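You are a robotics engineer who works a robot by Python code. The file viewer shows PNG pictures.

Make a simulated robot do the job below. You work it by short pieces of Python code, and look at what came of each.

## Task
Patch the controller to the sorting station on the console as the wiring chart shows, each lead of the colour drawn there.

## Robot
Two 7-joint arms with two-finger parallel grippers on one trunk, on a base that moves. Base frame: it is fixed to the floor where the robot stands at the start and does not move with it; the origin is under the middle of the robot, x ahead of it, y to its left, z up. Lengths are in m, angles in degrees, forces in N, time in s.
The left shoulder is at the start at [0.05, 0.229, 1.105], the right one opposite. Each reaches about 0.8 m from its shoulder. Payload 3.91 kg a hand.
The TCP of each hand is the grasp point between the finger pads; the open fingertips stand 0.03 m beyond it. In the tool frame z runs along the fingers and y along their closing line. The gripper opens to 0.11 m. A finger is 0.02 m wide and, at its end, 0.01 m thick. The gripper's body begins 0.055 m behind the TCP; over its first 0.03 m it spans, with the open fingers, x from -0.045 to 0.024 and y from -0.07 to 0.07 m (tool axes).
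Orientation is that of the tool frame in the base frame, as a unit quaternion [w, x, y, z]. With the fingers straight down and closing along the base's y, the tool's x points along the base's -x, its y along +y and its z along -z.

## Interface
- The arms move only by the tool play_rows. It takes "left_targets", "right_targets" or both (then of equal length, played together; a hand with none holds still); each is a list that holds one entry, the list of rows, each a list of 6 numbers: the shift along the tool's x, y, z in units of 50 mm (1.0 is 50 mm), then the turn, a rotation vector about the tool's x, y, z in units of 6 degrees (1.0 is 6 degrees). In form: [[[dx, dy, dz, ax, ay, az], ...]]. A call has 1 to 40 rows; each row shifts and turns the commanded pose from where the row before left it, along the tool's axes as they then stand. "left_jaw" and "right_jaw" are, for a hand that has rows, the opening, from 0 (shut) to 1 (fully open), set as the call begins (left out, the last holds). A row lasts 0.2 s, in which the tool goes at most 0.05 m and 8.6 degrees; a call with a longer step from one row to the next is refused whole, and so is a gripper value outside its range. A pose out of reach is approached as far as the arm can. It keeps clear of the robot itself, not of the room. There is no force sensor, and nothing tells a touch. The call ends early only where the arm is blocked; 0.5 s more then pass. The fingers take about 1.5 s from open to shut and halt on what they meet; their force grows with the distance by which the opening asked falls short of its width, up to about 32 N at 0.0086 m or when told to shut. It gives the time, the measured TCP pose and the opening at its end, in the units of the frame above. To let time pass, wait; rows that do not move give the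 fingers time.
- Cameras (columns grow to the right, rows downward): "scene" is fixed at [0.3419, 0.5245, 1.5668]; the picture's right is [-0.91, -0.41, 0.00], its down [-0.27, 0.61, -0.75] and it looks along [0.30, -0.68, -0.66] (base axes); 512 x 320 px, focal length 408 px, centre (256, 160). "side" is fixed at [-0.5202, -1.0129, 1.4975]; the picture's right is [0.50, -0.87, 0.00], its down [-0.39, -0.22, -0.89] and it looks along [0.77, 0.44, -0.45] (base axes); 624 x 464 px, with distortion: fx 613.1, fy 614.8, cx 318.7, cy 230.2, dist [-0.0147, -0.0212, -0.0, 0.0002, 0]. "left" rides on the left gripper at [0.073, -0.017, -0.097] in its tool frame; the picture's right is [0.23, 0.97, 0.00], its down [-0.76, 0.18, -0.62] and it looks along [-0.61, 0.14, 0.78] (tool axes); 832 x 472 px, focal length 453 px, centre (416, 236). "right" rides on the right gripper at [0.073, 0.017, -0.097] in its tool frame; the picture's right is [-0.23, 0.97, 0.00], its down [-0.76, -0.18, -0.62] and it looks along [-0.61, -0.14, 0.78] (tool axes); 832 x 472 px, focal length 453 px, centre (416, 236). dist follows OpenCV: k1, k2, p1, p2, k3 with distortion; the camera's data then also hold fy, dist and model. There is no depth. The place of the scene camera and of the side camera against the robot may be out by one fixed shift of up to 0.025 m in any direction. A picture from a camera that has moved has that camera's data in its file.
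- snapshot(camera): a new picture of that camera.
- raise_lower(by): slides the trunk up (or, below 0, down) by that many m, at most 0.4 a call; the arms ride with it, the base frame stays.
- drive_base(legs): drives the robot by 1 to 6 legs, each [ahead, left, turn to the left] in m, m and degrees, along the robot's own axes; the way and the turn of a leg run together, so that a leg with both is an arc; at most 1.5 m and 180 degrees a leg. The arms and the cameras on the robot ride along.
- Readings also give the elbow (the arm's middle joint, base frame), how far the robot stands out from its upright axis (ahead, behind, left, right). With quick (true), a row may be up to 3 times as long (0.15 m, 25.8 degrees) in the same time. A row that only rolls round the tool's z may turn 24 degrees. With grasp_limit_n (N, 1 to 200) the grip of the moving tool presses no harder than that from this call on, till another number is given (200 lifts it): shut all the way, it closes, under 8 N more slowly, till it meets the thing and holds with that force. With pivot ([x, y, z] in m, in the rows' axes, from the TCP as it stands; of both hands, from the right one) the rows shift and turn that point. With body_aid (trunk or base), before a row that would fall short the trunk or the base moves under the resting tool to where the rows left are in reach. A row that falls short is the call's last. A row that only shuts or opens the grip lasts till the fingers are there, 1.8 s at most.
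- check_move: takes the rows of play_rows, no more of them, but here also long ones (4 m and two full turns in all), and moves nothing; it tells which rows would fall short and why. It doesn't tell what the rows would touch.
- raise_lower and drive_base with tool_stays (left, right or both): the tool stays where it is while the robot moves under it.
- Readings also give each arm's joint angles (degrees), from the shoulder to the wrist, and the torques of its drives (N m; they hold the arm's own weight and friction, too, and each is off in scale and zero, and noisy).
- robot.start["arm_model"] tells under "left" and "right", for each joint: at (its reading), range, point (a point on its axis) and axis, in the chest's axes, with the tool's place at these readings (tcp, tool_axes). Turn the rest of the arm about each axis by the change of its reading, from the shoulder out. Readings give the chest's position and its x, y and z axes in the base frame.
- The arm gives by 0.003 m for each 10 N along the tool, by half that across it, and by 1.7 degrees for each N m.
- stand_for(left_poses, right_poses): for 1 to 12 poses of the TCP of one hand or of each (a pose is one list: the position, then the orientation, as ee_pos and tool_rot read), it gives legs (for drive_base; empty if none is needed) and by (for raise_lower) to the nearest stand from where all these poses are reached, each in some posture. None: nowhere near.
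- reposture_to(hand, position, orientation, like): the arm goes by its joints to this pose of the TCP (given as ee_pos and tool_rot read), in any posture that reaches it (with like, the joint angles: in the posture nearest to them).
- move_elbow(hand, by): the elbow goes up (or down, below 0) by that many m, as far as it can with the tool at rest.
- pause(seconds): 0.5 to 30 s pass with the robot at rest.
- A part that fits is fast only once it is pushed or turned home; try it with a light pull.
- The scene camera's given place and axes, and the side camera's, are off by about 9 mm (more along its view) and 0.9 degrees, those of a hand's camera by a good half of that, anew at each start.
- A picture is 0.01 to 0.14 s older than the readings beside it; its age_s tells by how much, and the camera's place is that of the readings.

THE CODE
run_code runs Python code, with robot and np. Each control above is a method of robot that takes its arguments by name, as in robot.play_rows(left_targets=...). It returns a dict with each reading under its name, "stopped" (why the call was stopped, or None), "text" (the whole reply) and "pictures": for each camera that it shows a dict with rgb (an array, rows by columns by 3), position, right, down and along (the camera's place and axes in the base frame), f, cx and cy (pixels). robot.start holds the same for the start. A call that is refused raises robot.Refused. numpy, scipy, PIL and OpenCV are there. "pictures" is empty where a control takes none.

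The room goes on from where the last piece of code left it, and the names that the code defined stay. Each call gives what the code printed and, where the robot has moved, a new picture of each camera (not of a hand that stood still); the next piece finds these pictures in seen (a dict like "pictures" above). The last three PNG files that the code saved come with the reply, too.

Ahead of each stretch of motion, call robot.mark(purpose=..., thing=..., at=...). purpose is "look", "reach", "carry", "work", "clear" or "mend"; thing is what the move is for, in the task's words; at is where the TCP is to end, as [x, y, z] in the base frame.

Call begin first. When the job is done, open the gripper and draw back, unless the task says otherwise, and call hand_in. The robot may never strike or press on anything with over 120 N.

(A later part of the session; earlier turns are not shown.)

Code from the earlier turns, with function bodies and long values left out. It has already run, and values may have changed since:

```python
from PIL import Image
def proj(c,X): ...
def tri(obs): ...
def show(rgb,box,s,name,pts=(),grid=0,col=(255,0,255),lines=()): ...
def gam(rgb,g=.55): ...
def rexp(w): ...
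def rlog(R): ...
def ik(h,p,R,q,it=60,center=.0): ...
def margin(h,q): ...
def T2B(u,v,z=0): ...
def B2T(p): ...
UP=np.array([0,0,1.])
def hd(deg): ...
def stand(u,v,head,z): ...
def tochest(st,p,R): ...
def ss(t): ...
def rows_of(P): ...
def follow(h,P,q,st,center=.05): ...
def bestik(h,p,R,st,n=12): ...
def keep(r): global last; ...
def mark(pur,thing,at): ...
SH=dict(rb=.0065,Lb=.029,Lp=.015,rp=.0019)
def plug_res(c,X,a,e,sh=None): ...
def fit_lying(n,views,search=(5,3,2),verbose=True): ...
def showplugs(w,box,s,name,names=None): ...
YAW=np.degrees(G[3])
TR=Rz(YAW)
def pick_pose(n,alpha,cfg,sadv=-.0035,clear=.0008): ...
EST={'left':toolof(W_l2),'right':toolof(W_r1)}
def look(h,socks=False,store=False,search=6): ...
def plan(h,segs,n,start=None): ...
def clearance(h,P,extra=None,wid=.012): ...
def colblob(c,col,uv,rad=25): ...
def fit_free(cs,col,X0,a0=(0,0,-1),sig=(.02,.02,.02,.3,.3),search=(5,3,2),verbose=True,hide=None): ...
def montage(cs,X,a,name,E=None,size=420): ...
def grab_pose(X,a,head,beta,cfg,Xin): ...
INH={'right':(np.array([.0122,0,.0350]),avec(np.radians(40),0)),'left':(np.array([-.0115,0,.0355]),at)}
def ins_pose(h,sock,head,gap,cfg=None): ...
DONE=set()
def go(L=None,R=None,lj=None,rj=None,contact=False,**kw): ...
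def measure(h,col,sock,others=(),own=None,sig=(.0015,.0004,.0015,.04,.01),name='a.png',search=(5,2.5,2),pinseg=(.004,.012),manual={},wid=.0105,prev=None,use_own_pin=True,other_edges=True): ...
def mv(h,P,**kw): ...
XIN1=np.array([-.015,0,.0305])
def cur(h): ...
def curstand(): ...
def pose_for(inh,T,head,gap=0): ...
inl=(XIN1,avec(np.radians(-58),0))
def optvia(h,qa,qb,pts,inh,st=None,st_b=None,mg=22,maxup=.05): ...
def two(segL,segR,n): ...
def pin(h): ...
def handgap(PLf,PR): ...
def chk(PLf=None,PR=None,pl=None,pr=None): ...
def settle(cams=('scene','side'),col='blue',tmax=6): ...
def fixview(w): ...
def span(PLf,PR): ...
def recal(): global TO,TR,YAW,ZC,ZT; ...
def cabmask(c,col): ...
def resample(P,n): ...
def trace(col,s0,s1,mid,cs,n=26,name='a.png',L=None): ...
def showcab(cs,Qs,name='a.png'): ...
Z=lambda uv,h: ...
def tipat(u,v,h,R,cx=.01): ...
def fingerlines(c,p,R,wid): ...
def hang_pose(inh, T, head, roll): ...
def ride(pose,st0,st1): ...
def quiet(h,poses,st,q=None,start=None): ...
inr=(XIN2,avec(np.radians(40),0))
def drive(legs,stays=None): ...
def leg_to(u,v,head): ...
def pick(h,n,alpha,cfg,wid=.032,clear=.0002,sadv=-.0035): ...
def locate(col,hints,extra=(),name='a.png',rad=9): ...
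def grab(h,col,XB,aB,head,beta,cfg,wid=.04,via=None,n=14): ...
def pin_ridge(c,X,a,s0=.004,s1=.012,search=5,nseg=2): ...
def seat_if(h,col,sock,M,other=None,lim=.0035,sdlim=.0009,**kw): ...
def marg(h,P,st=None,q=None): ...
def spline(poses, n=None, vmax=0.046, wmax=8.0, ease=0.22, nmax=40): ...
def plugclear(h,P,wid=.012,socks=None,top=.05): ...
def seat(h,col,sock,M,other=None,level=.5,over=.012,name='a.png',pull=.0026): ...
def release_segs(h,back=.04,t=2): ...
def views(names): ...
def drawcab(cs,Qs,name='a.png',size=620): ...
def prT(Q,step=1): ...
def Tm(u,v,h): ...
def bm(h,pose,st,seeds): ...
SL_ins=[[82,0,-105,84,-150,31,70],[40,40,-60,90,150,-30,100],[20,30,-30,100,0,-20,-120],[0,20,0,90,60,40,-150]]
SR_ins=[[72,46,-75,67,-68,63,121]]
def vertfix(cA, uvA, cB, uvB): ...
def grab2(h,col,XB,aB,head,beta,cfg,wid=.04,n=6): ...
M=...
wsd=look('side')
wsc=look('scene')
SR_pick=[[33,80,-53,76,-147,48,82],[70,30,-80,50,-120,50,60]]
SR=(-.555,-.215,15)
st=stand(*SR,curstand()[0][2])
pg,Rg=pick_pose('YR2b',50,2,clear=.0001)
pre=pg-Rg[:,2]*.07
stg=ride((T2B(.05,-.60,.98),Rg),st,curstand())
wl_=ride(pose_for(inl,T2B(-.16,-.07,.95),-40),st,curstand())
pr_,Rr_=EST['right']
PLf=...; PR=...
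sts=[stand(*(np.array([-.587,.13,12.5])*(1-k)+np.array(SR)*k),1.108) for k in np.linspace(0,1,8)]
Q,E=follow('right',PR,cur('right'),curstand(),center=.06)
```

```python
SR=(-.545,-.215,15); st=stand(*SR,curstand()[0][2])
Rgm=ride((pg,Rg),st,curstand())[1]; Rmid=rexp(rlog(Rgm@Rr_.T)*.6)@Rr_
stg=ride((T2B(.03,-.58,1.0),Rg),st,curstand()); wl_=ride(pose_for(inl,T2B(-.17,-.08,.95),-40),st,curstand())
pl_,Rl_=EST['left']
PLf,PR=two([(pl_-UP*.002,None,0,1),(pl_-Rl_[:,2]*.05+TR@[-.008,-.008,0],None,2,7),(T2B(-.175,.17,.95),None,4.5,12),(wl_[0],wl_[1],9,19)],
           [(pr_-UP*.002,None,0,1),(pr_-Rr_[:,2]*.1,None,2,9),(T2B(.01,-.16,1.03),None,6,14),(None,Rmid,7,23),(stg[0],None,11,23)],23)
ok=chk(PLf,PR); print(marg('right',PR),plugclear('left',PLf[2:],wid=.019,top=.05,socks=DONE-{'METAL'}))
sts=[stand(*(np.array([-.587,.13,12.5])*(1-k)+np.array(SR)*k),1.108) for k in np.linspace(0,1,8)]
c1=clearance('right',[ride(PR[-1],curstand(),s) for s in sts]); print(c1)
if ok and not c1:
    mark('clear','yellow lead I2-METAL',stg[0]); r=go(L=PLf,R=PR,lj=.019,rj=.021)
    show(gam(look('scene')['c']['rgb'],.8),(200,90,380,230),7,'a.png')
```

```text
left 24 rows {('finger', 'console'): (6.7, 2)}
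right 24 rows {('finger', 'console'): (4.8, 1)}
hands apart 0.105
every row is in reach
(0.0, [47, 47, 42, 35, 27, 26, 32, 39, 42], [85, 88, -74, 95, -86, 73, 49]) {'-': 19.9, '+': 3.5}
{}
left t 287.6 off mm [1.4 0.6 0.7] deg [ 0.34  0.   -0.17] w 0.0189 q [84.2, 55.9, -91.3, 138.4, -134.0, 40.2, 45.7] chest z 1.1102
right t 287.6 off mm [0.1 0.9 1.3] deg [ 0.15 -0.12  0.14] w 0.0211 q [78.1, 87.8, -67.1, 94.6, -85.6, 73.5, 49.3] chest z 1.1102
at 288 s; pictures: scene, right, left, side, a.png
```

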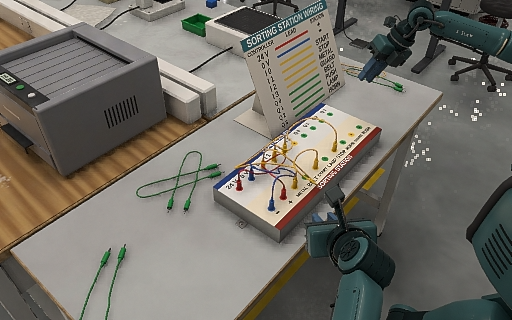

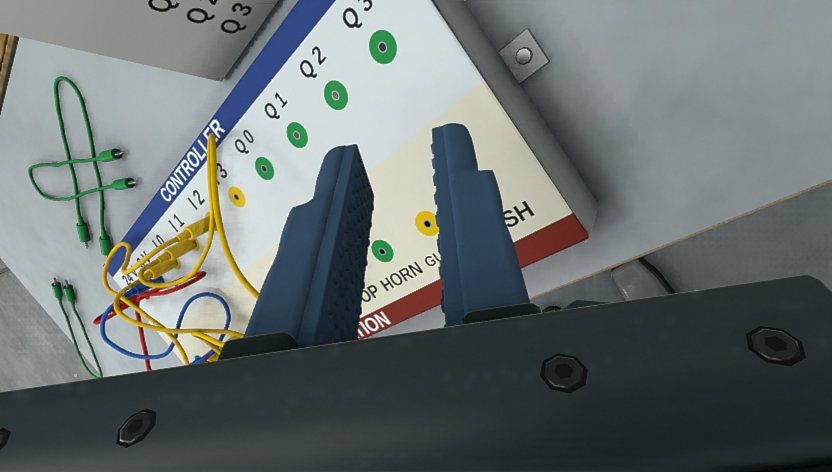

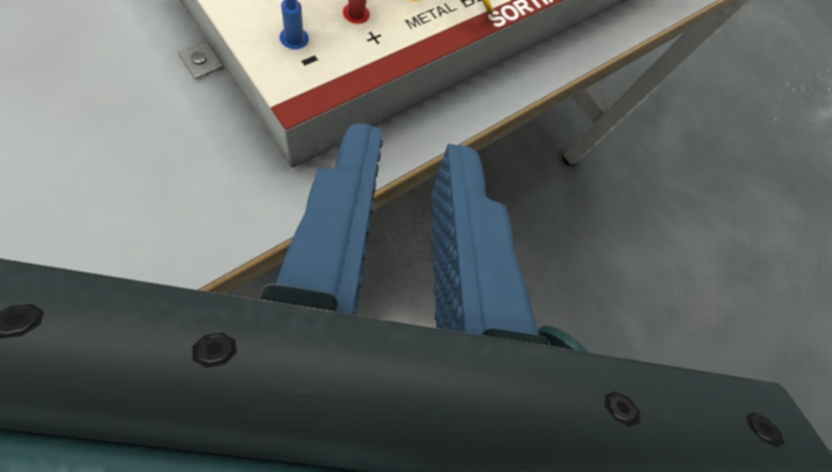

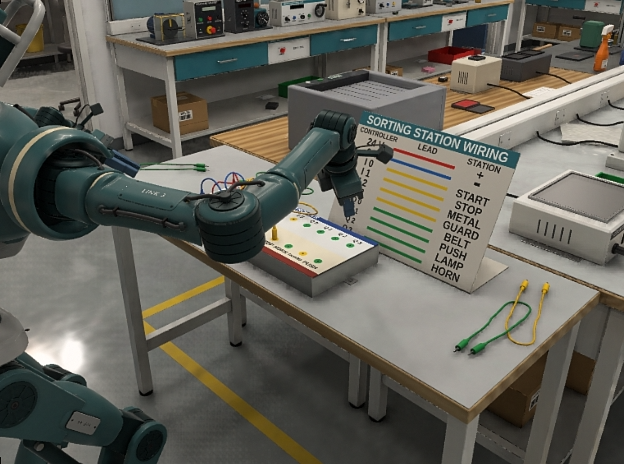

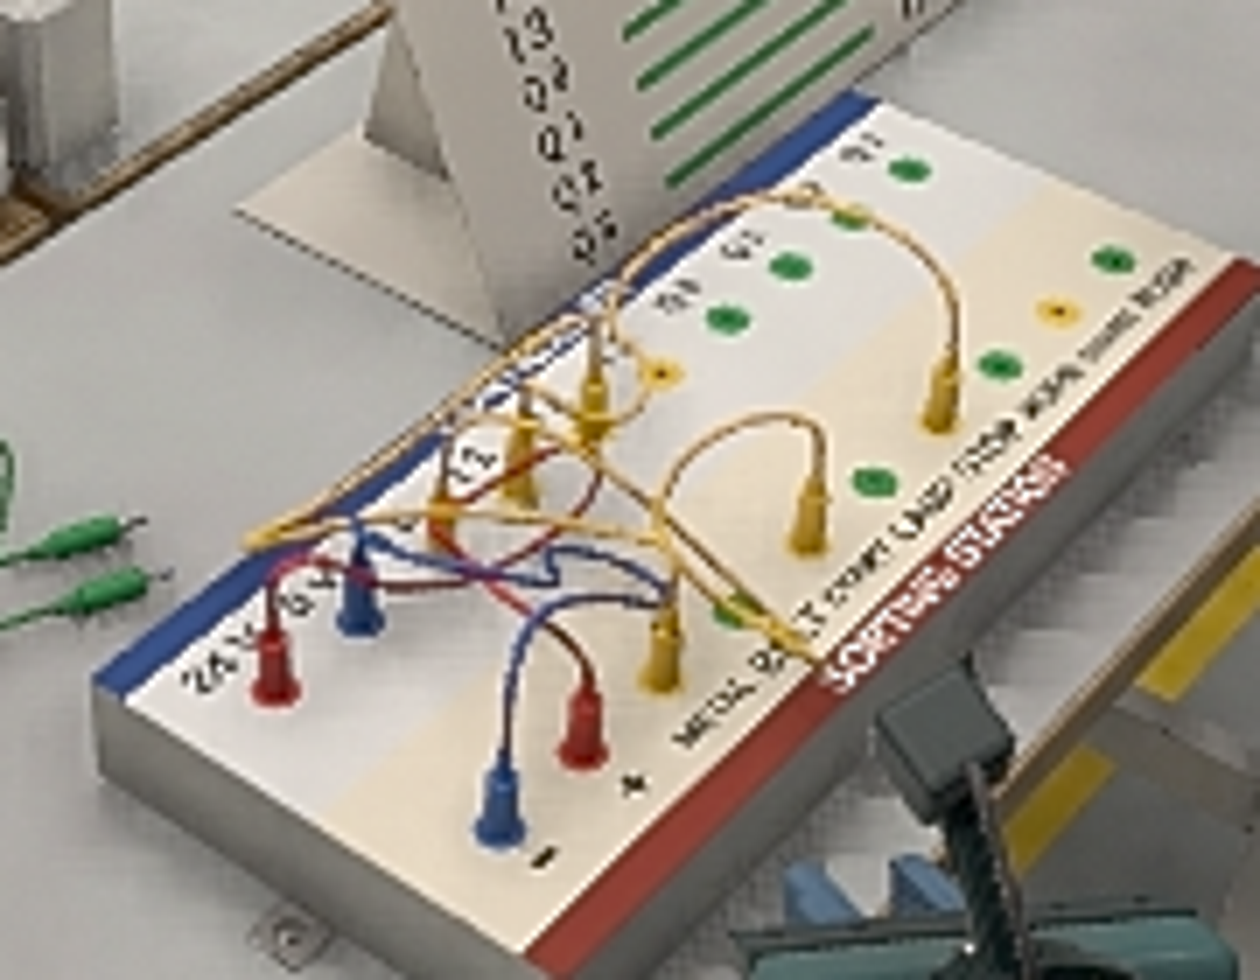

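```python
mark('reach','yellow lead for I3-GUARD',pg); r=drive([leg_to(*SR)])
P=plan('right',[(pre+UP*.04,None,0,9),(None,Rg,0,11),(pre,None,6,13)],13)
if chk(None,P):
    r=go(R=P,rj=.032); w=look('right'); fit_lying('YR2b',[w],search=(10,5,3,2)); fit_lying('YR2a',[w],search=(10,5,3,2)); showplugs(w,(200,0,640,300),3,'a.png',['YR2a','YR2b'])
```

```text
t 291.2 stand T [-0.545 -0.203  1.109] heading 14.8 L [-0.181 -0.054  0.978] R [ 0.03  -0.567  1.001] [78.1, 87.8, -67.1, 94.6, -85.6, 73.5, 49.3] [0.494, 0.295, 0.534, 0.603]
right 13 rows {}
hands apart 0.45
every row is in reach
right t 294.0 off mm [ 0.5 -0.4 -1.3] deg [-0.04 -0.16  0.17] w 0.0322 q [59.8, 65.0, -65.1, 57.4, -81.1, 32.9, -23.2] chest z 1.1091
YR2b [ 0.6607 -0.8958] 2.1 moved [2.6 0.4] [(101, 0.36)]
YR2a [ 0.6496 -0.8542] -1.0 moved [2.5 0.7] [(95, 0.15)]
at 294 s; pictures: scene, right, left, side, a.png
```

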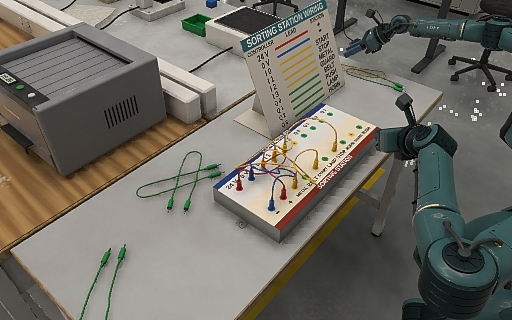

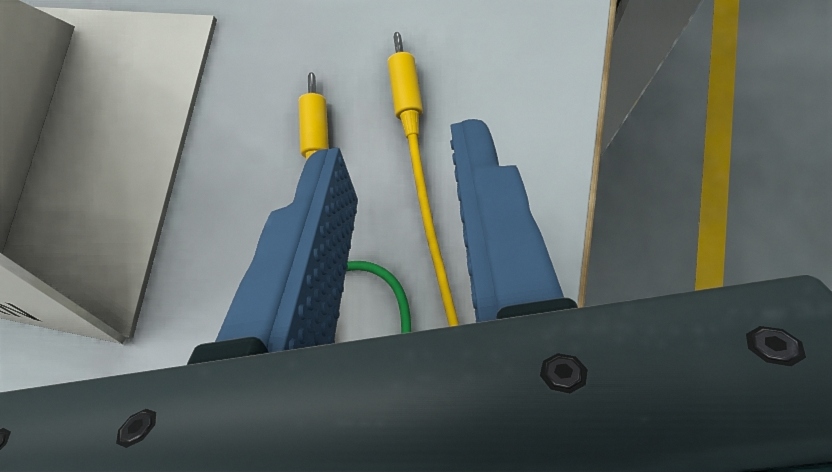

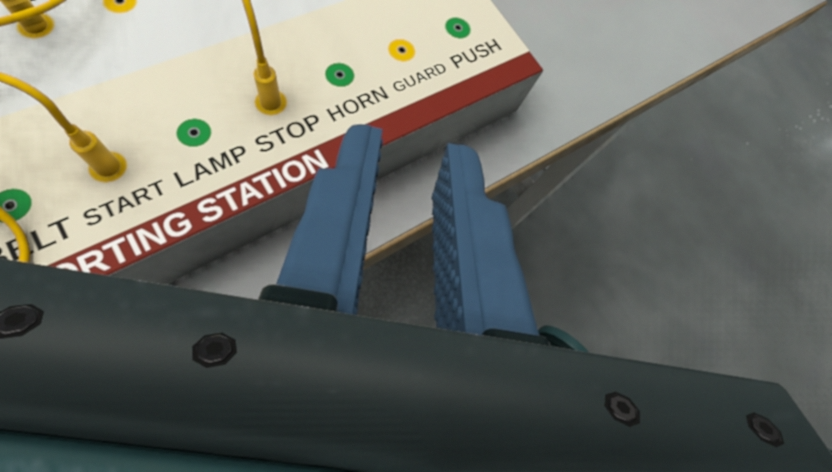

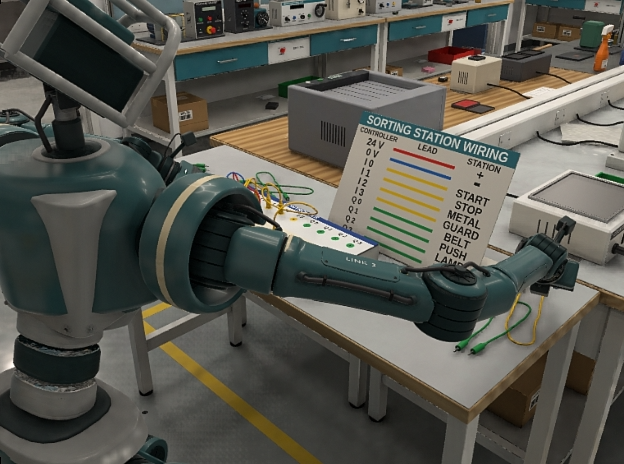

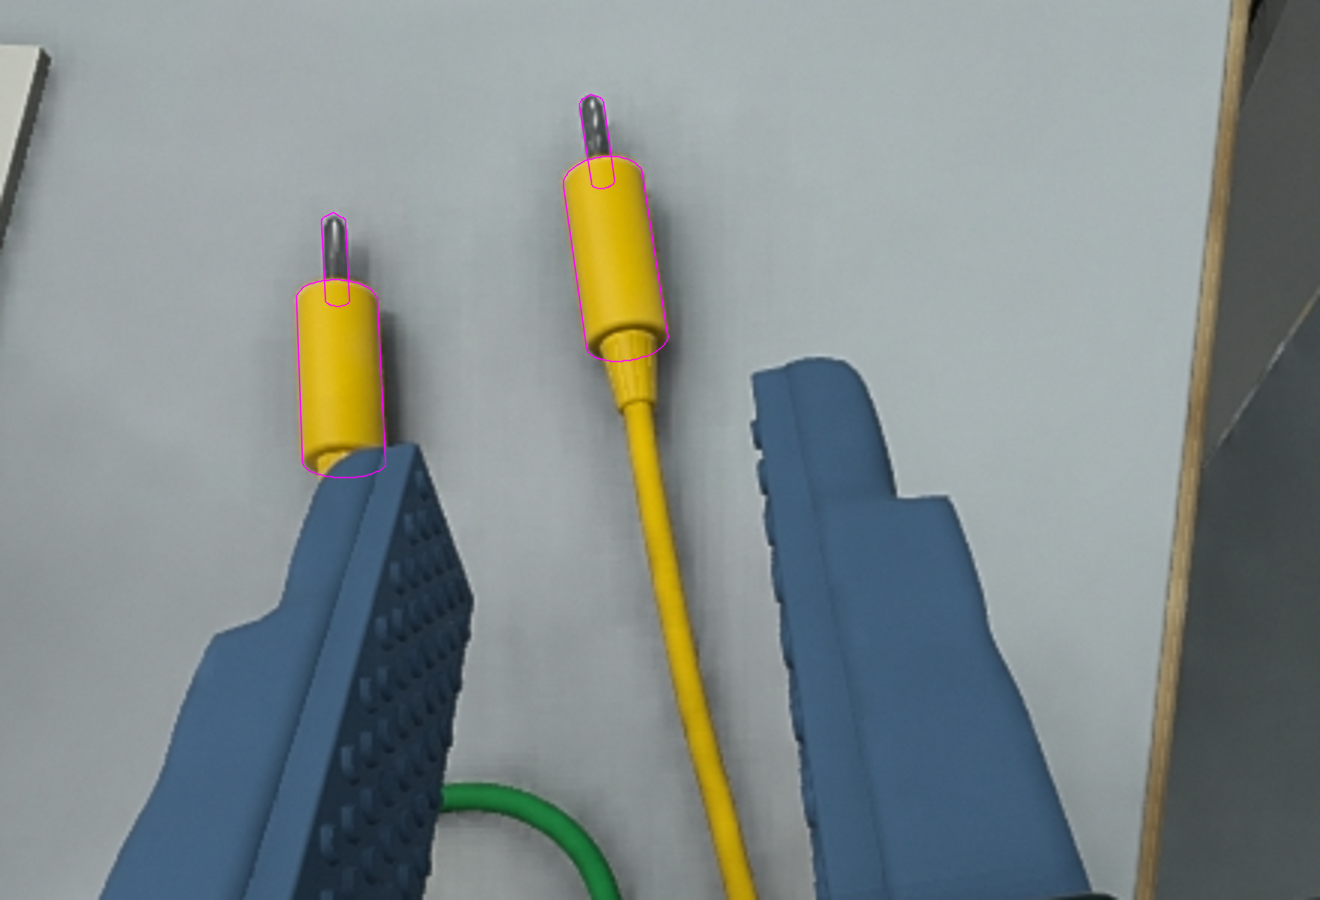

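```python
pg,Rg=pick_pose('YR2b',50,2,clear=-.0002,sadv=-.0048)
if chk(None,plan('right',[(pg+UP*.012,Rg,0,6),(pg,None,3,8)],9)): print(pick('right','YR2b',50,2,clear=-.0002,sadv=-.0048)); print(INH['right'])
```

```text
right 9 rows {('finger', 'table'): (-0.2, 8)}
hands apart 0.528
every row is in reach
right t 295.9 off mm [-1.1  1.8 -0.1] deg [-0.04 -0.16  0.15] w 0.0322 q [63.6, 44.8, -58.7, 24.7, -73.9, 36.4, -46.5] chest z 1.1091
in hand X mm [ 5.69  0.32 41.45] beta,gam [39.8 -0. ] sd [0.16 0.06 0.28] [0.8 0.2] tip [14.97  0.31 52.59] [(100, 0.12)]
right t 296.7 off mm [-0.8  1.3 -0.1] deg [ 0.08 -0.16  0.16] w 0.0104 q [63.6, 44.7, -58.6, 24.7, -73.9, 36.3, -46.6] chest z 1.1091
in hand X mm [ 5.91  0.01 41.01] beta,gam [39.5  0.1] sd [0.26 0.12 0.58] [0.8 0.5] tip [15.12  0.04 52.21] [(29, 0.1)]
True
(array([0.0059, 0.    , 0.041 ]), array([0.6356, 0.0023, 0.772 ]))
at 297 s; pictures: scene, right, side, a.png
```

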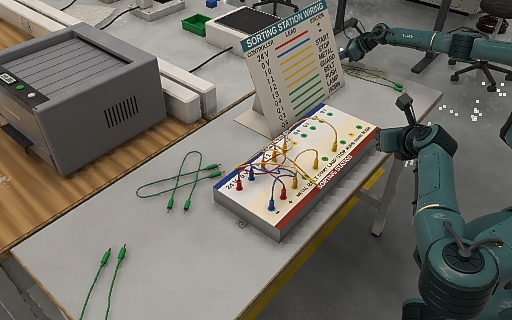

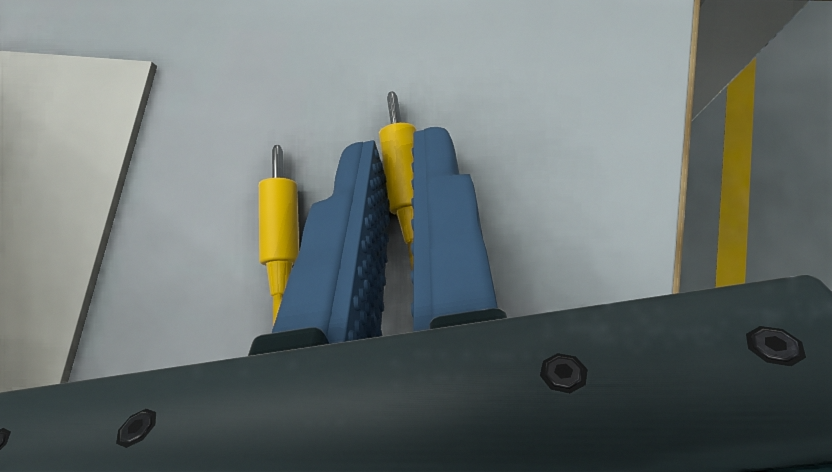

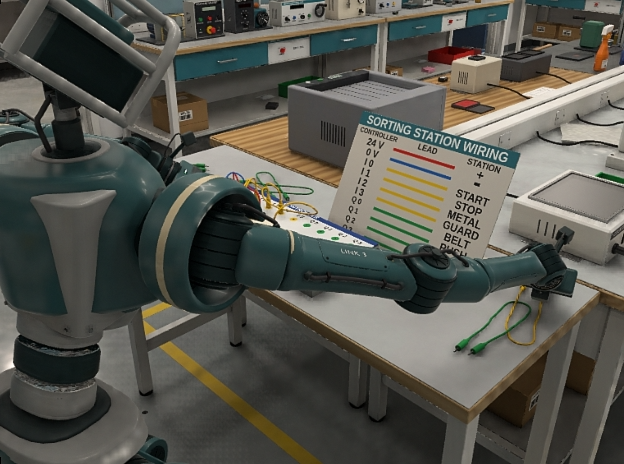

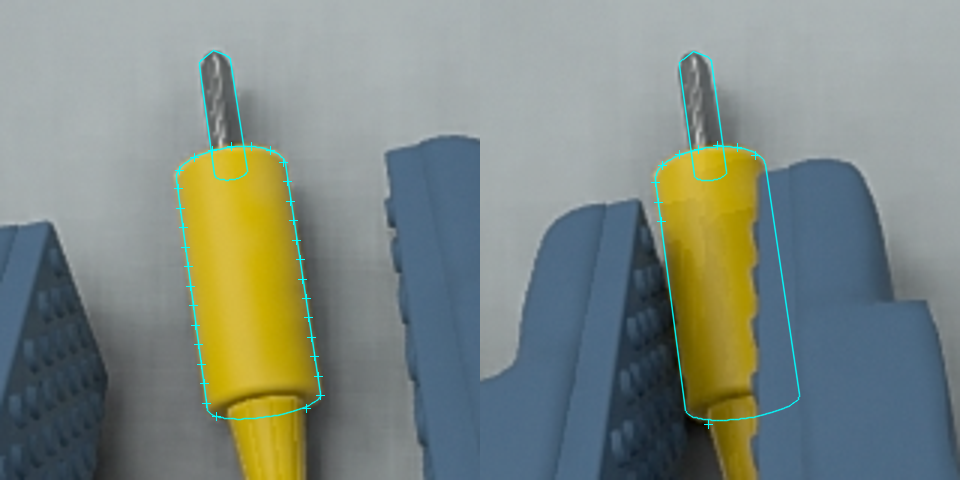

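```python
inh=INH['right']; p0,R0=EST['right']
for hh in(45,55,62):
    v3=pose_for(inh,T2B(-.045,-.215,1.27),hh); print(hh,bestik('right',*v3,curstand(),8)[:3])
```

```text
45 [(24, [130, 41, -78, 90, 105, -91, 27], np.float64(1.27)), (19, [127, 41, -74, 90, -77, 93, -153], np.float64(1.26))]
55 [(25, [127, 42, -76, 87, 110, -90, 15], np.float64(1.26)), (9, [122, 41, -68, 87, -75, 94, -163], np.float64(1.25))]
62 [(22, [122, 41, -68, 85, 109, -93, 8], np.float64(1.24)), (1, [118, 40, -63, 85, -74, 96, -171], np.float64(1.24))]
at 297 s; pictures: none, as the robot has not moved
```

```python
def qat(h,pose,q0,st=None):
    q,e=ik(h,*tochest(st or curstand(),*pose),np.radians(q0),it=60,center=.1); return np.degrees(q).round().astype(int).tolist(),round(float(e),3),round(margin(h,q))
for hh,ro in[(70,0),(80,0),(85,0),(70,15),(60,30),(70,30),(50,40),(60,45)]:
    v3=hang_pose(inh,T2B(-.045,-.215,1.28),hh,ro); print(hh,ro,qat('right',v3,[118,40,-63,85,-74,96,150]))
for T_,hh in[((.03,-.03,1.14),85),((.03,-.03,1.14),95),((.07,.06,1.0),85),((.07,.06,1.0),95),((.07,-.02,.93),85),((.05,-.023,.85),85)]:
    print(T_,hh,qat('right',pose_for(inh,T2B(*T_),hh),[90,20,-80,60,-80,60,150]))
```

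```text
70 0 ([143, 41, -102, 79, -46, 81, 170], 0.0, 2)
80 0 ([137, 40, -96, 73, -45, 86, 159], 0.0, 13)
85 0 ([135, 39, -94, 70, -43, 89, 154], 0.0, 18)
70 15 ([145, 30, -105, 69, -48, 93, 166], 0.0, 6)
60 30 ([150, 19, -114, 65, -52, 99, 170], 0.0, 2)
70 30 ([146, 19, -111, 59, -50, 104, 160], 0.0, 11)
50 40 ([155, 11, -125, 65, -52, 99, 172], 0.006, 0)
60 45 ([149, 9, -117, 56, -56, 109, 163], 0.0, 6)
(0.03, -0.03, 1.14) 85 ([113, 16, -90, 56, -57, 72, 152], 0.0, 20)
(0.03, -0.03, 1.14) 95 ([110, 12, -86, 46, -55, 80, 139], 0.0, 33)
(0.07, 0.06, 1.0) 85 ([94, -4, -78, 30, -74, 68, 141], 0.0, 19)
(0.07, 0.06, 1.0) 95 ([95, -8, -77, 20, -68, 74, 125], 0.011, 15)
(0.07, -0.02, 0.93) 85 ([86, 16, -81, 57, -76, 60, 146], 0.0, 26)
(0.05, -0.023, 0.85) 85 ([78, 18, -84, 63, -81, 53, 147], 0.0, 25)
at 297 s; pictures: none, as the robot has not moved
```

```python
v3=hang_pose(inh,T2B(-.045,-.215,1.275),82,8); qb=np.radians([138,34,-98,66,-45,94,152])
vs=optvia('right',cur('right'),qb,[T2B(.2,-.565,.93),T2B(.15,-.555,1.08),T2B(.12,-.53,1.24),T2B(.03,-.38,1.28)],inh,mg=18)
P1=spline([(p0,R0),(p0+UP*.025+TR@[-.012,0,0],R0)]+vs[:3],n=24); P2=spline([vs[2],vs[3],v3],n=19)
print(len(P1)-1,len(P2)-1,marg('right',P1+P2)); ok=chk(None,P1,None,pin('right'))
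ext=[pose_for(inh,T2B(.02,-.05,1.14),86),pose_for(inh,T2B(.075,.06,1.0),86),pose_for(inh,T2B(.07,-.03,.93),85),pose_for(inh,'I3',85,-.013)]
print(robot.check_move(right_targets=[rows_of(P1[::2]+[P1[-1]]+P2[1:]+ext)])['text'])
```

```text
via [81, 63, -73, 47, -72, 65, -6] tool head 39 pitch -51 pin(T) [ 0.93  0.23 -0.29]
   via [105, 67, -82, 54, -71, 83, 30] tool head 47 pitch -50 pin(T) [ 0.88  0.05 -0.48]
   via [129, 59, -90, 49, -72, 92, 66] tool head 42 pitch -46 pin(T) [ 0.79 -0.14 -0.6 ]
   via [139, 51, -97, 64, -59, 97, 112] tool head 58 pitch -54 pin(T) [ 0.47 -0.15 -0.87]
24 19 (0.0, [23, 37, 47, 46, 40, 31, 24, 20, 19, 18, 15, 13, 14, 17, 18], [138, 35, -97, 68, -46, 94, 156])
right 24 rows {('finger', 'table'): (-0.2, 0), ('pin', 'table'): (4.8, 0)}
hands apart 0.521
every row is in reach
every row is in reach
at 297 s; pictures: scene, side
```

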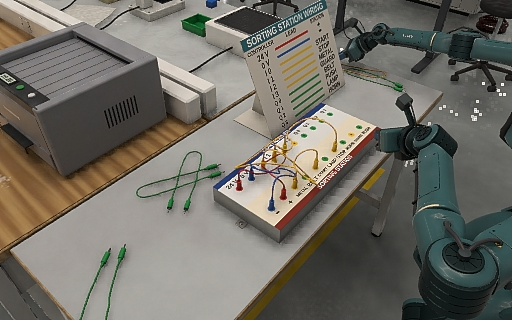

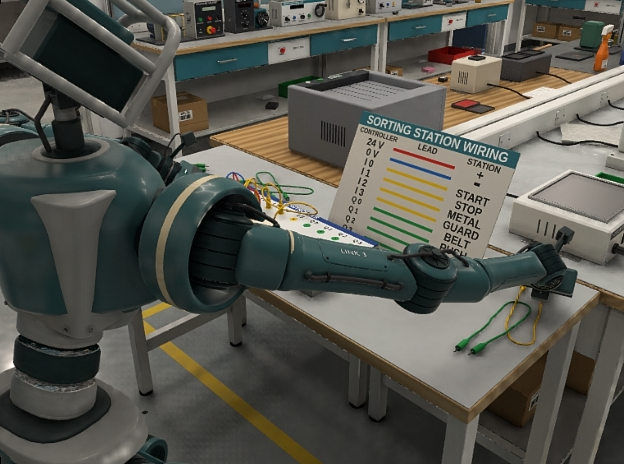

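```python
mark('carry','yellow lead for I3-GUARD',P1[-1][0]); r=mv('right',P1)
show(gam(look('side')['c']['rgb'],.9),(400,30,624,400),3,'a.png')
```

```text
right t 302.0 off mm [ 1.4 -1.4 -0.8] deg [ 0.3   0.25 -0.1 ] w 0.0104 q [116.2, 57.0, -63.2, 48.6, -87.4, 99.0, 66.8] chest z 1.11
at 302 s; pictures: scene, right, side, a.png
```

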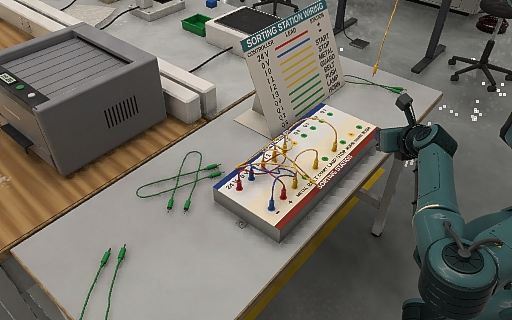

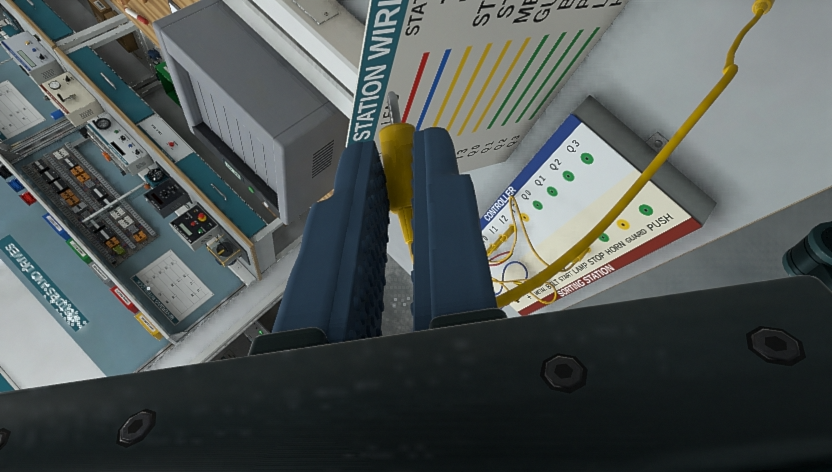

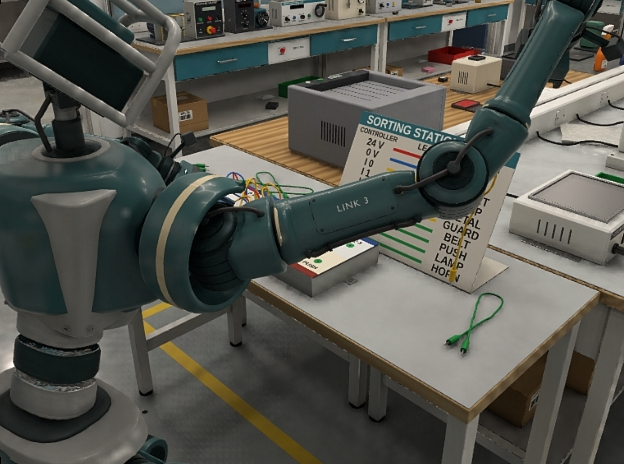

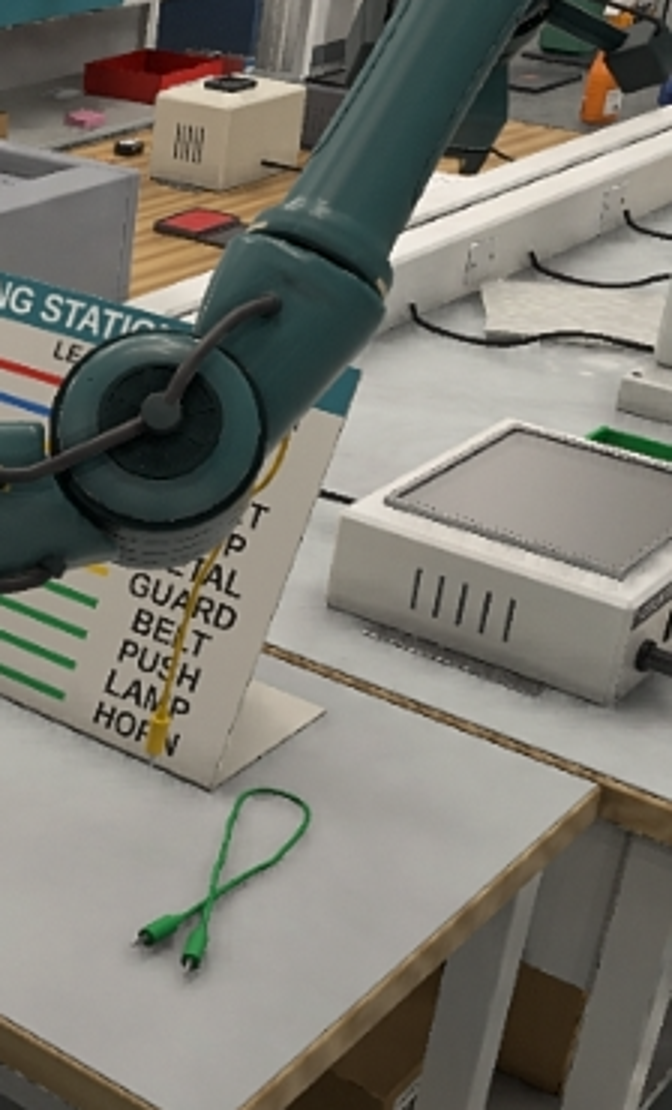

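```python
P2=spline([EST['right'],vs[3],v3],n=21)
if chk(None,P2,None,pin('right')):
    mark('carry','yellow lead for I3-GUARD',P2[-1][0]); r=mv('right',P2); r=keep(robot.pause(seconds=2))
    Image.fromarray(look('left')['c']['rgb']).save('a.png')
```

```text
right 21 rows {}
hands apart 0.265
every row is in reach
right t 308.9 off mm [0.5 0.1 0.6] deg [-0.08  0.21  0.2 ] w 0.0104 q [127.7, 34.3, -79.0, 67.2, -57.6, 100.5, 161.3] chest z 1.1098
at 311 s; pictures: scene, right, side, a.png
```

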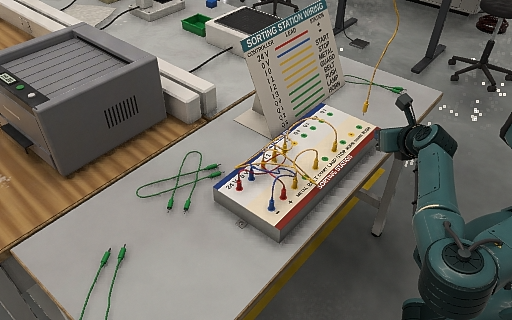

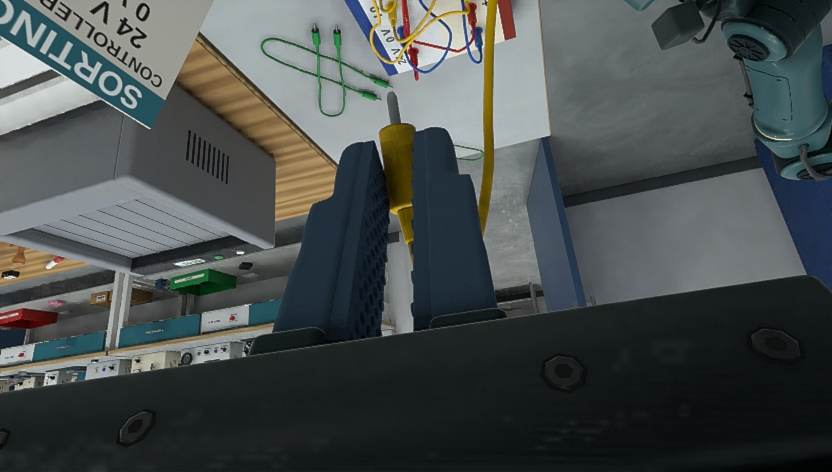

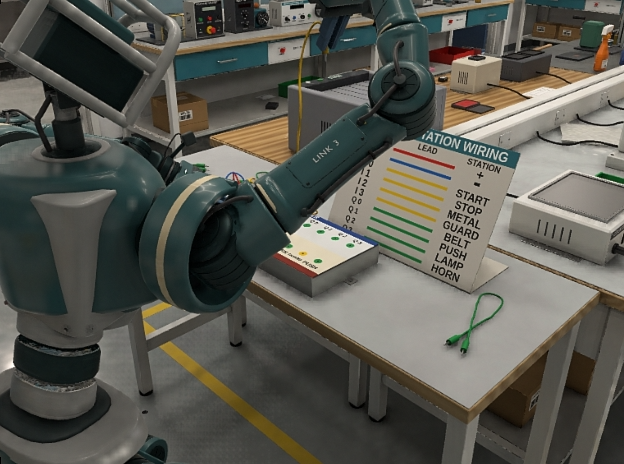

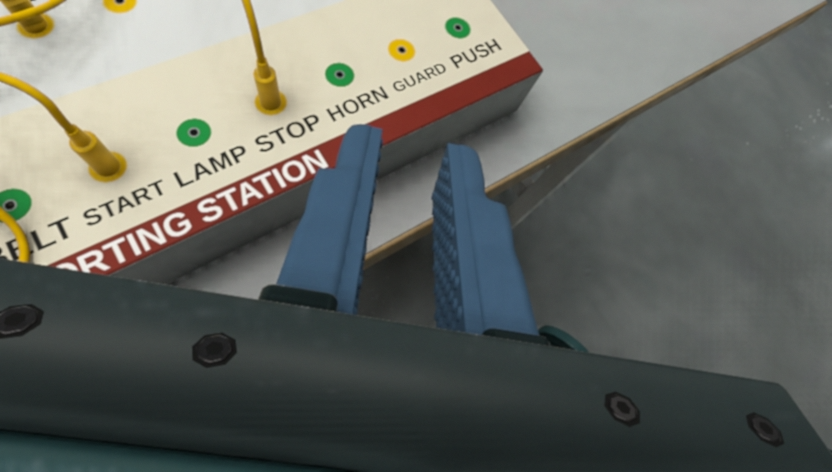

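```python
def refit(cs,col,X0,name='a.png'):
    best=None
    for dz in(0,-.003,.003):
        X,a,E=fit_free(cs,col,X0+UP*dz,sig=(.006,.006,.006,.07,.07),search=(7,4,2),verbose=False)
        sc=sum(np.sum(np.abs(plug_res(c,X,a,e))<.6) for c,e in zip(cs,E) if len(e))
        if best is None or sc>best[0]: best=(sc,X,a,[len(e) for e in E])
    print('plug T',B2T(best[1]).round(4),'dir',(TR.T@best[2]).round(3),best[0],best[3]); montage(cs,best[1],best[2],name,size=320); return best[1],best[2]
def locate2(h,col,Xg,uvs):
    cs=views(['scene',h]); ob=[(cs[0],colblob(cs[0],col,uvs,7)),(cs[1],colblob(cs[1],col,tuple(proj(cs[1],Xg+UP*.013)),30))]
    Xc,e=tri(ob); print(B2T(Xc),np.round(e,1).tolist()); return refit(cs,col,Xc-UP*.0155)
cs=views(['scene','side']); uv=colblob(cs[0],'yellow',(365,106),7); X1=vertfix(cs[0],uv,cs[1],(299,145))-UP*.015; print(uv,B2T(X1))
pb,Rb=grab_pose(X1,-UP,-42,58,1,XIN1); f=hd(-42+YAW)
P=plan('left',[(pb-f*.05,Rb,0,8)],8)
if chk(P,None) and .9<X1[2]<.97:
    mark('reach','yellow lead, second plug',pb); r=go(L=P,lj=.04); XB,aB=locate2('left','yellow',X1,tuple(uv))
```

```text
[365.5625 106.9375] [-0.0689 -0.1721  0.9325]
left 8 rows {}
hands apart 0.212
every row is in reach
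left t 312.8 off mm [-2.5 -2.3 -1.2] deg [ 0.16 -0.02 -0.11] w 0.0398 q [81.3, 36.1, -90.3, 123.5, -138.2, 42.6, 48.3] chest z 1.1086
   left sees ['Q0', 'Q1', 'Q2', 'GUARD', 'PUSH'] mean shift px [-3.9 -0. ]
[-0.0775 -0.1541  0.9596] [[0.5, 0.5], [-2.4, -6.1]]
plug T [-0.0698 -0.1654  0.9362] dir [ 0.02   0.007 -1.   ] 105 [18, 101]
at 313 s; pictures: scene, left, side, a.png
```

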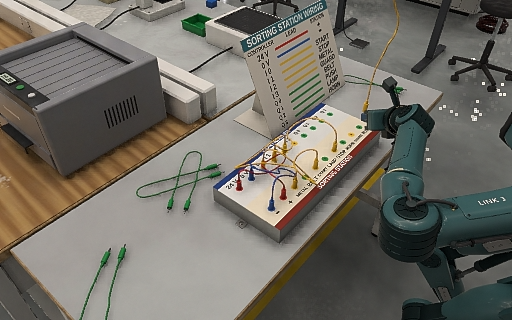

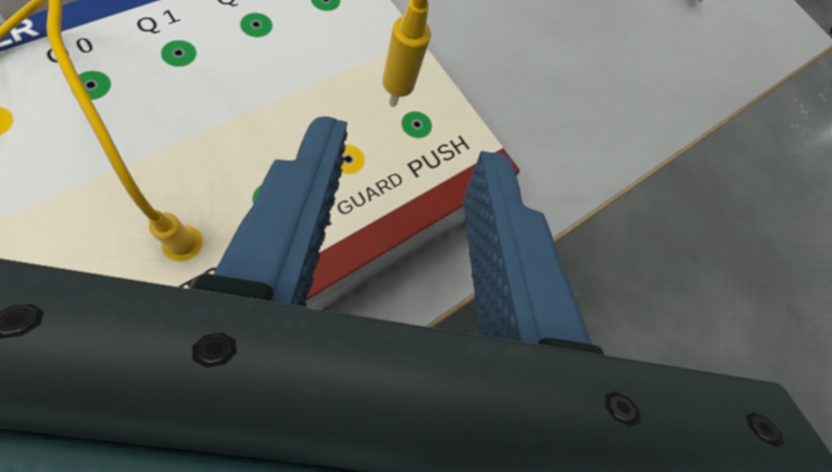

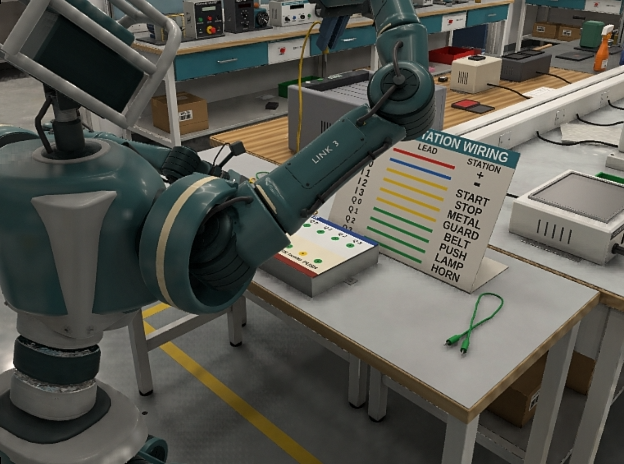

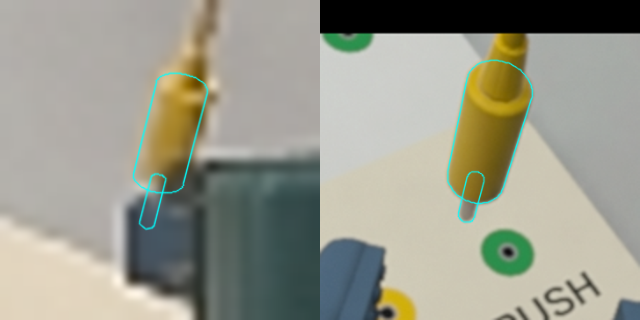

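```python
print(grab2('left','yellow',XB,aB,-42,58,1))
```

```text
left 6 rows {}
hands apart 0.187
every row is in reach
left t 314.3 off mm [ 0.3 -0.3  0.4] deg [-0.12  0.08 -0.07] w 0.0398 q [82.4, 28.9, -90.5, 114.4, -136.6, 40.9, 46.8] chest z 1.1103
in hand X mm [-16.3   -0.51  29.46] beta,gam [-57.4  -0.6] sd [0.3  0.05 0.38] [0.4 0.1] tip [-28.51  -0.66  37.27] [(100, 0.13)]
off mm [-1.3 -0.5 -1. ]
left t 315.3 off mm [ 0.3 -0.3  0.4] deg [-0.12  0.08 -0.07] w 0.0107 q [82.4, 28.9, -90.5, 114.4, -136.6, 40.9, 46.8] chest z 1.1103
in hand X mm [-16.08  -0.05  29.3 ] beta,gam [-57.3  -0.3] sd [0.55 0.12 0.74] [0.6 0.5] tip [-28.29  -0.11  37.13] [(24, 0.1)]
True
at 315 s; pictures: scene, left, side, a.png
```

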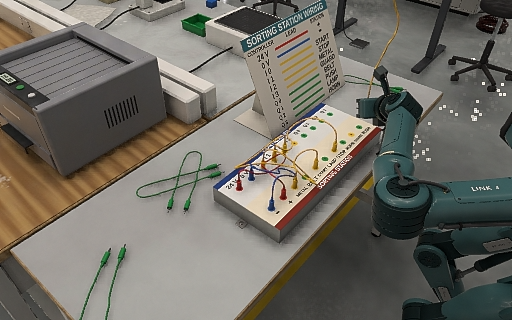

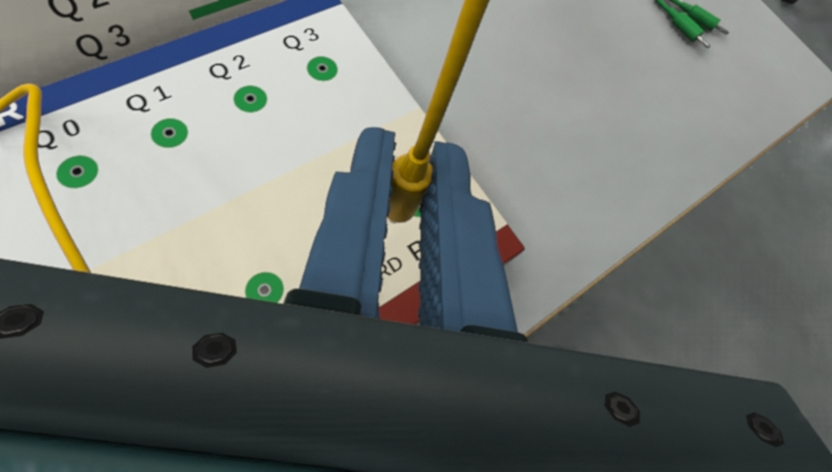

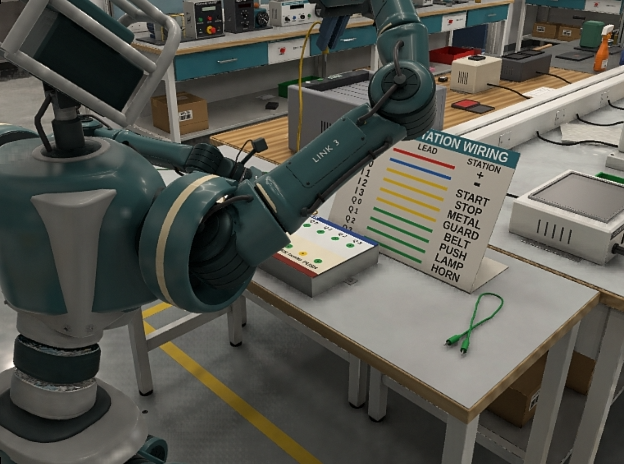

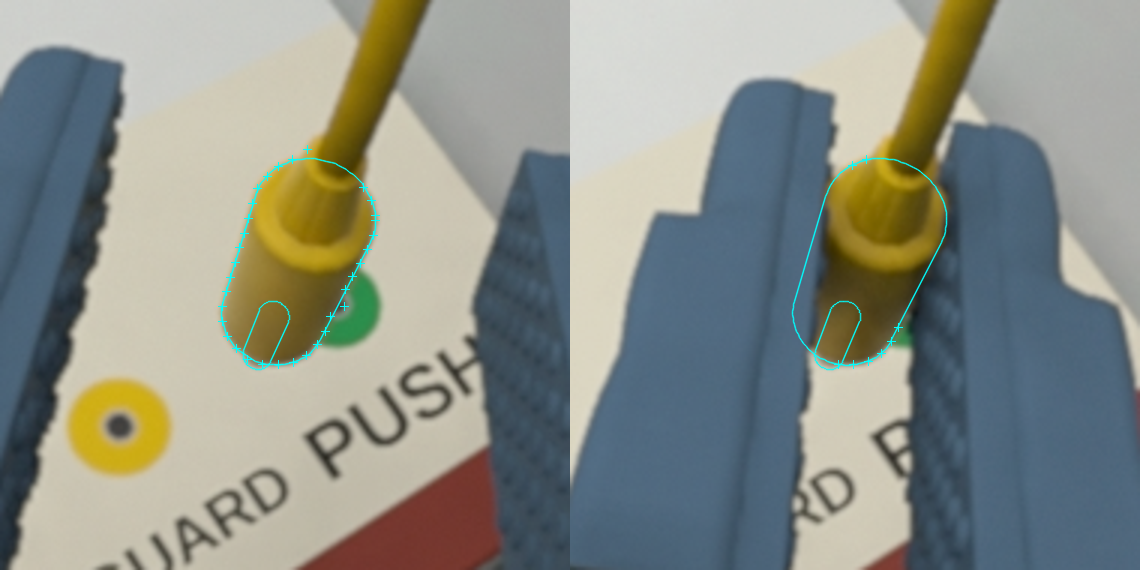

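```python
hdl=-40; ph,Rh=ins_pose('left','GUARD',hdl,SH['Lp']+.004); pa,Ra=pose_for(INH['right'],T2B(.03,-.005,1.13),88)
PLf,PR=two([(ph+UP*.015,Rh,1,10),(ph,None,6,13)],[(pa,Ra,0,13)],13)
t=robot.check_move(left_targets=[rows_of(PLf+[ins_pose('left','GUARD',hdl,-.013)])])['text']; print(t,span(PLf,PR),plugclear('left',PLf+[ins_pose('left','GUARD',hdl,0)],top=.06))
if chk(PLf,PR,pin('left'),pin('right')) and t=='every row is in reach':
    mark('carry','yellow plug to GUARD',ph); r=go(L=PLf,R=PR)
    M=measure('left','yellow','GUARD',['side'],sig=(.0006,.0003,.0007,.012,.01),other_edges=False)
```

```text
every row is in reach [0.34 0.34 0.32 0.31 0.31 0.31 0.31] {'STOP': 15.3}
left 13 rows {('pin', 'console'): (4.0, 13)}
right 13 rows {}
hands apart 0.121
every row is in reach
left t 318.3 off mm [-0.3 -0.5  0.3] deg [-0.01 -0.07  0.13] w 0.0107 q [75.0, 26.3, -92.8, 106.8, -144.3, 37.1, 47.9] chest z 1.1073
right t 318.3 off mm [0.6 1.2 0.8] deg [ 0.07  0.14 -0.23] w 0.0104 q [108.3, 10.0, -81.7, 48.9, -63.5, 76.1, 149.8] chest z 1.1073
   left sees ['Q0', 'Q1', 'Q2', 'PUSH'] mean shift px [-3.1  1.8]
   side sees ['Q0', 'Q1', 'Q2', 'Q3', 'HORN', 'GUARD', 'PUSH'] mean shift px [0.1 0. ]
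left GUARD tip-socket (u,v,z) mm [ 0.12 -1.12  4.59] sd [0.3  0.38 0.48] tilt(T) deg [0.3 0.2]
   in hand [-16.02  -0.24  29.25] [-57.3  -0.7] tool off [-0.3 -1.   0.4] edges [18, 0] pins [[], [(124, 1.25, -0.29), (104, 1.25, -0.33)]]
at 318 s; pictures: scene, right, left, side, a.png
```

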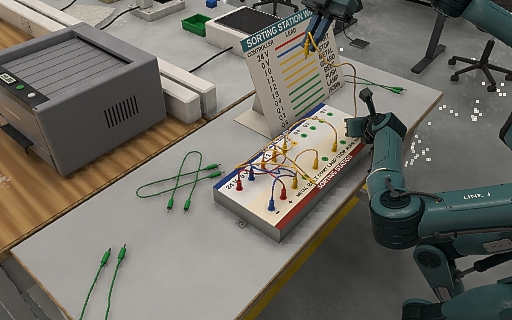

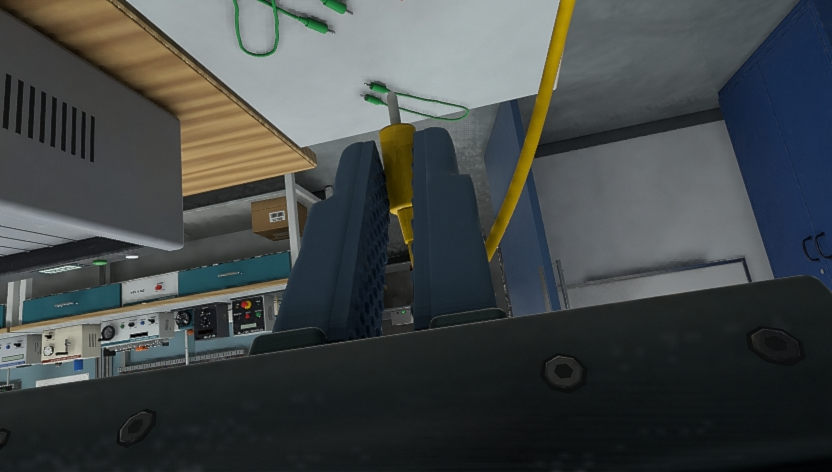

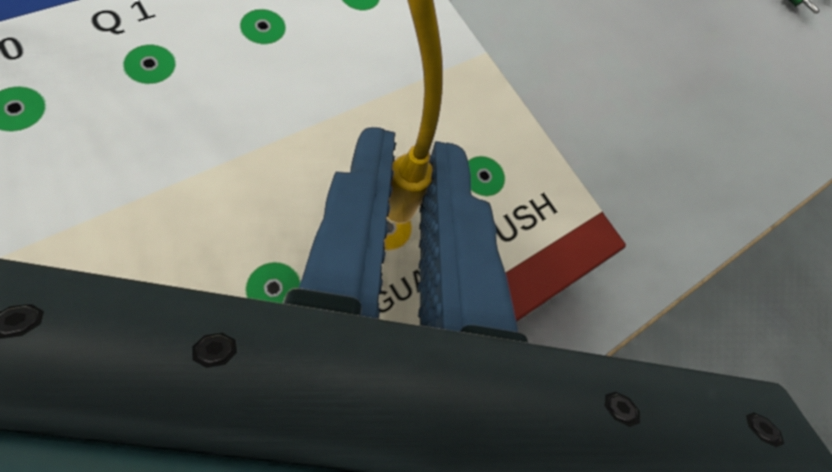

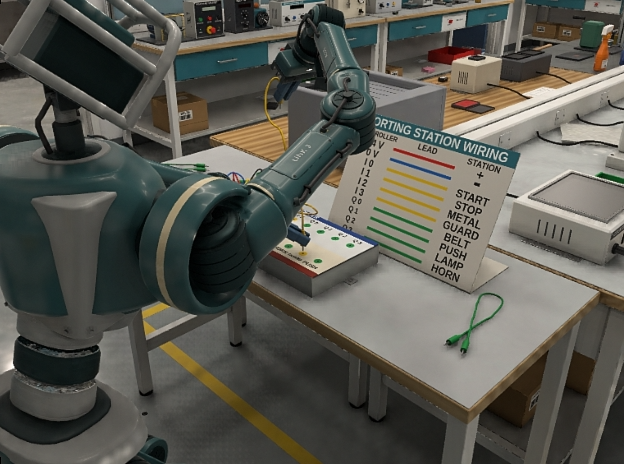

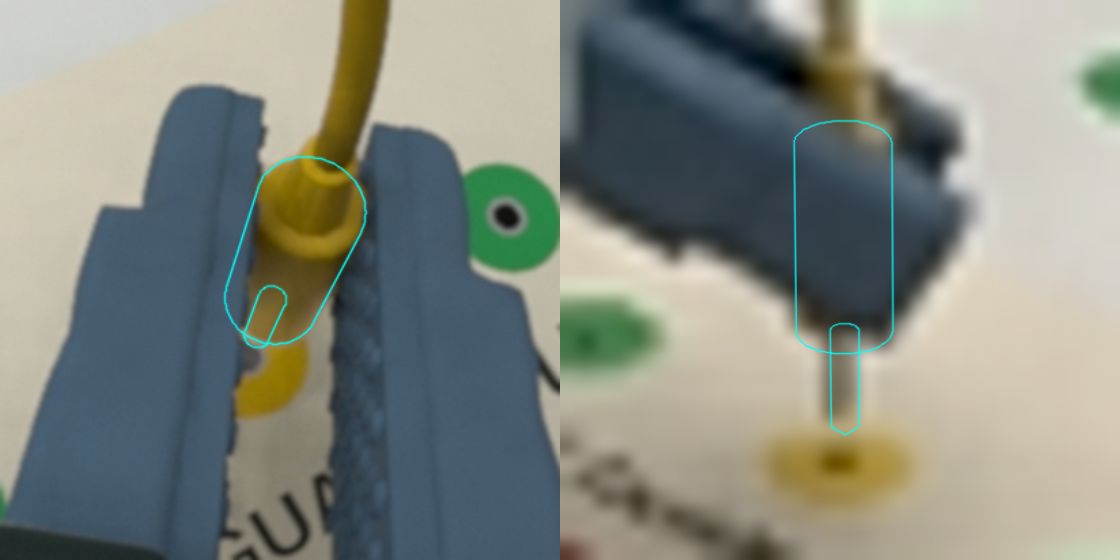

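```python
print(seat_if('left','yellow','GUARD',M))
show(gam(look('scene')['c']['rgb'],.8),(240,10,420,190),6,'a.png')
```

```text
left t 319.4 off mm [0.9 0.7 2.3] deg [-0.13 -0.34 -0.  ] w 0.0107 q [73.8, 26.4, -92.8, 106.4, -145.4, 36.5, 47.7] chest z 1.1073
 in the mouth: lag mm 2.5 force [-0.5 -0.1 -0.7]
left t 320.9 off mm [ 0.3  0.8 10.1] deg [-0.65 -1.11 -0.05] w 0.0107 q [71.3, 26.3, -93.1, 105.2, -149.5, 34.8, 48.9] chest z 1.1097
 pressed: left to go mm -1.7 force [ -4.3   1.1 -12.5]
   left sees ['Q1', 'HORN', 'PUSH'] mean shift px [-1.7  0.6]
left GUARD gap mm -1.87 lateral [ 0.4  -0.59] by ['Q1', 'HORN', 'PUSH'] cost 3.7
left t 321.8 off mm [ 0.7  0.5 -2.5] deg [-0.02 -0.34  0.09] w 0.0107 q [72.1, 26.1, -93.3, 105.4, -147.7, 35.5, 48.3] chest z 1.108
 pulled to 0.8 : rise mm 0.2 force [-3.6  3.3  4.7]
   left sees ['Q1', 'HORN', 'PUSH'] mean shift px [-3.2  1.3]
left GUARD gap mm -1.87 lateral [ 0.44 -0.6 ] by ['Q1', 'HORN', 'PUSH'] cost 4.1
True
at 322 s; pictures: scene, left, side, b.png, a.png
```

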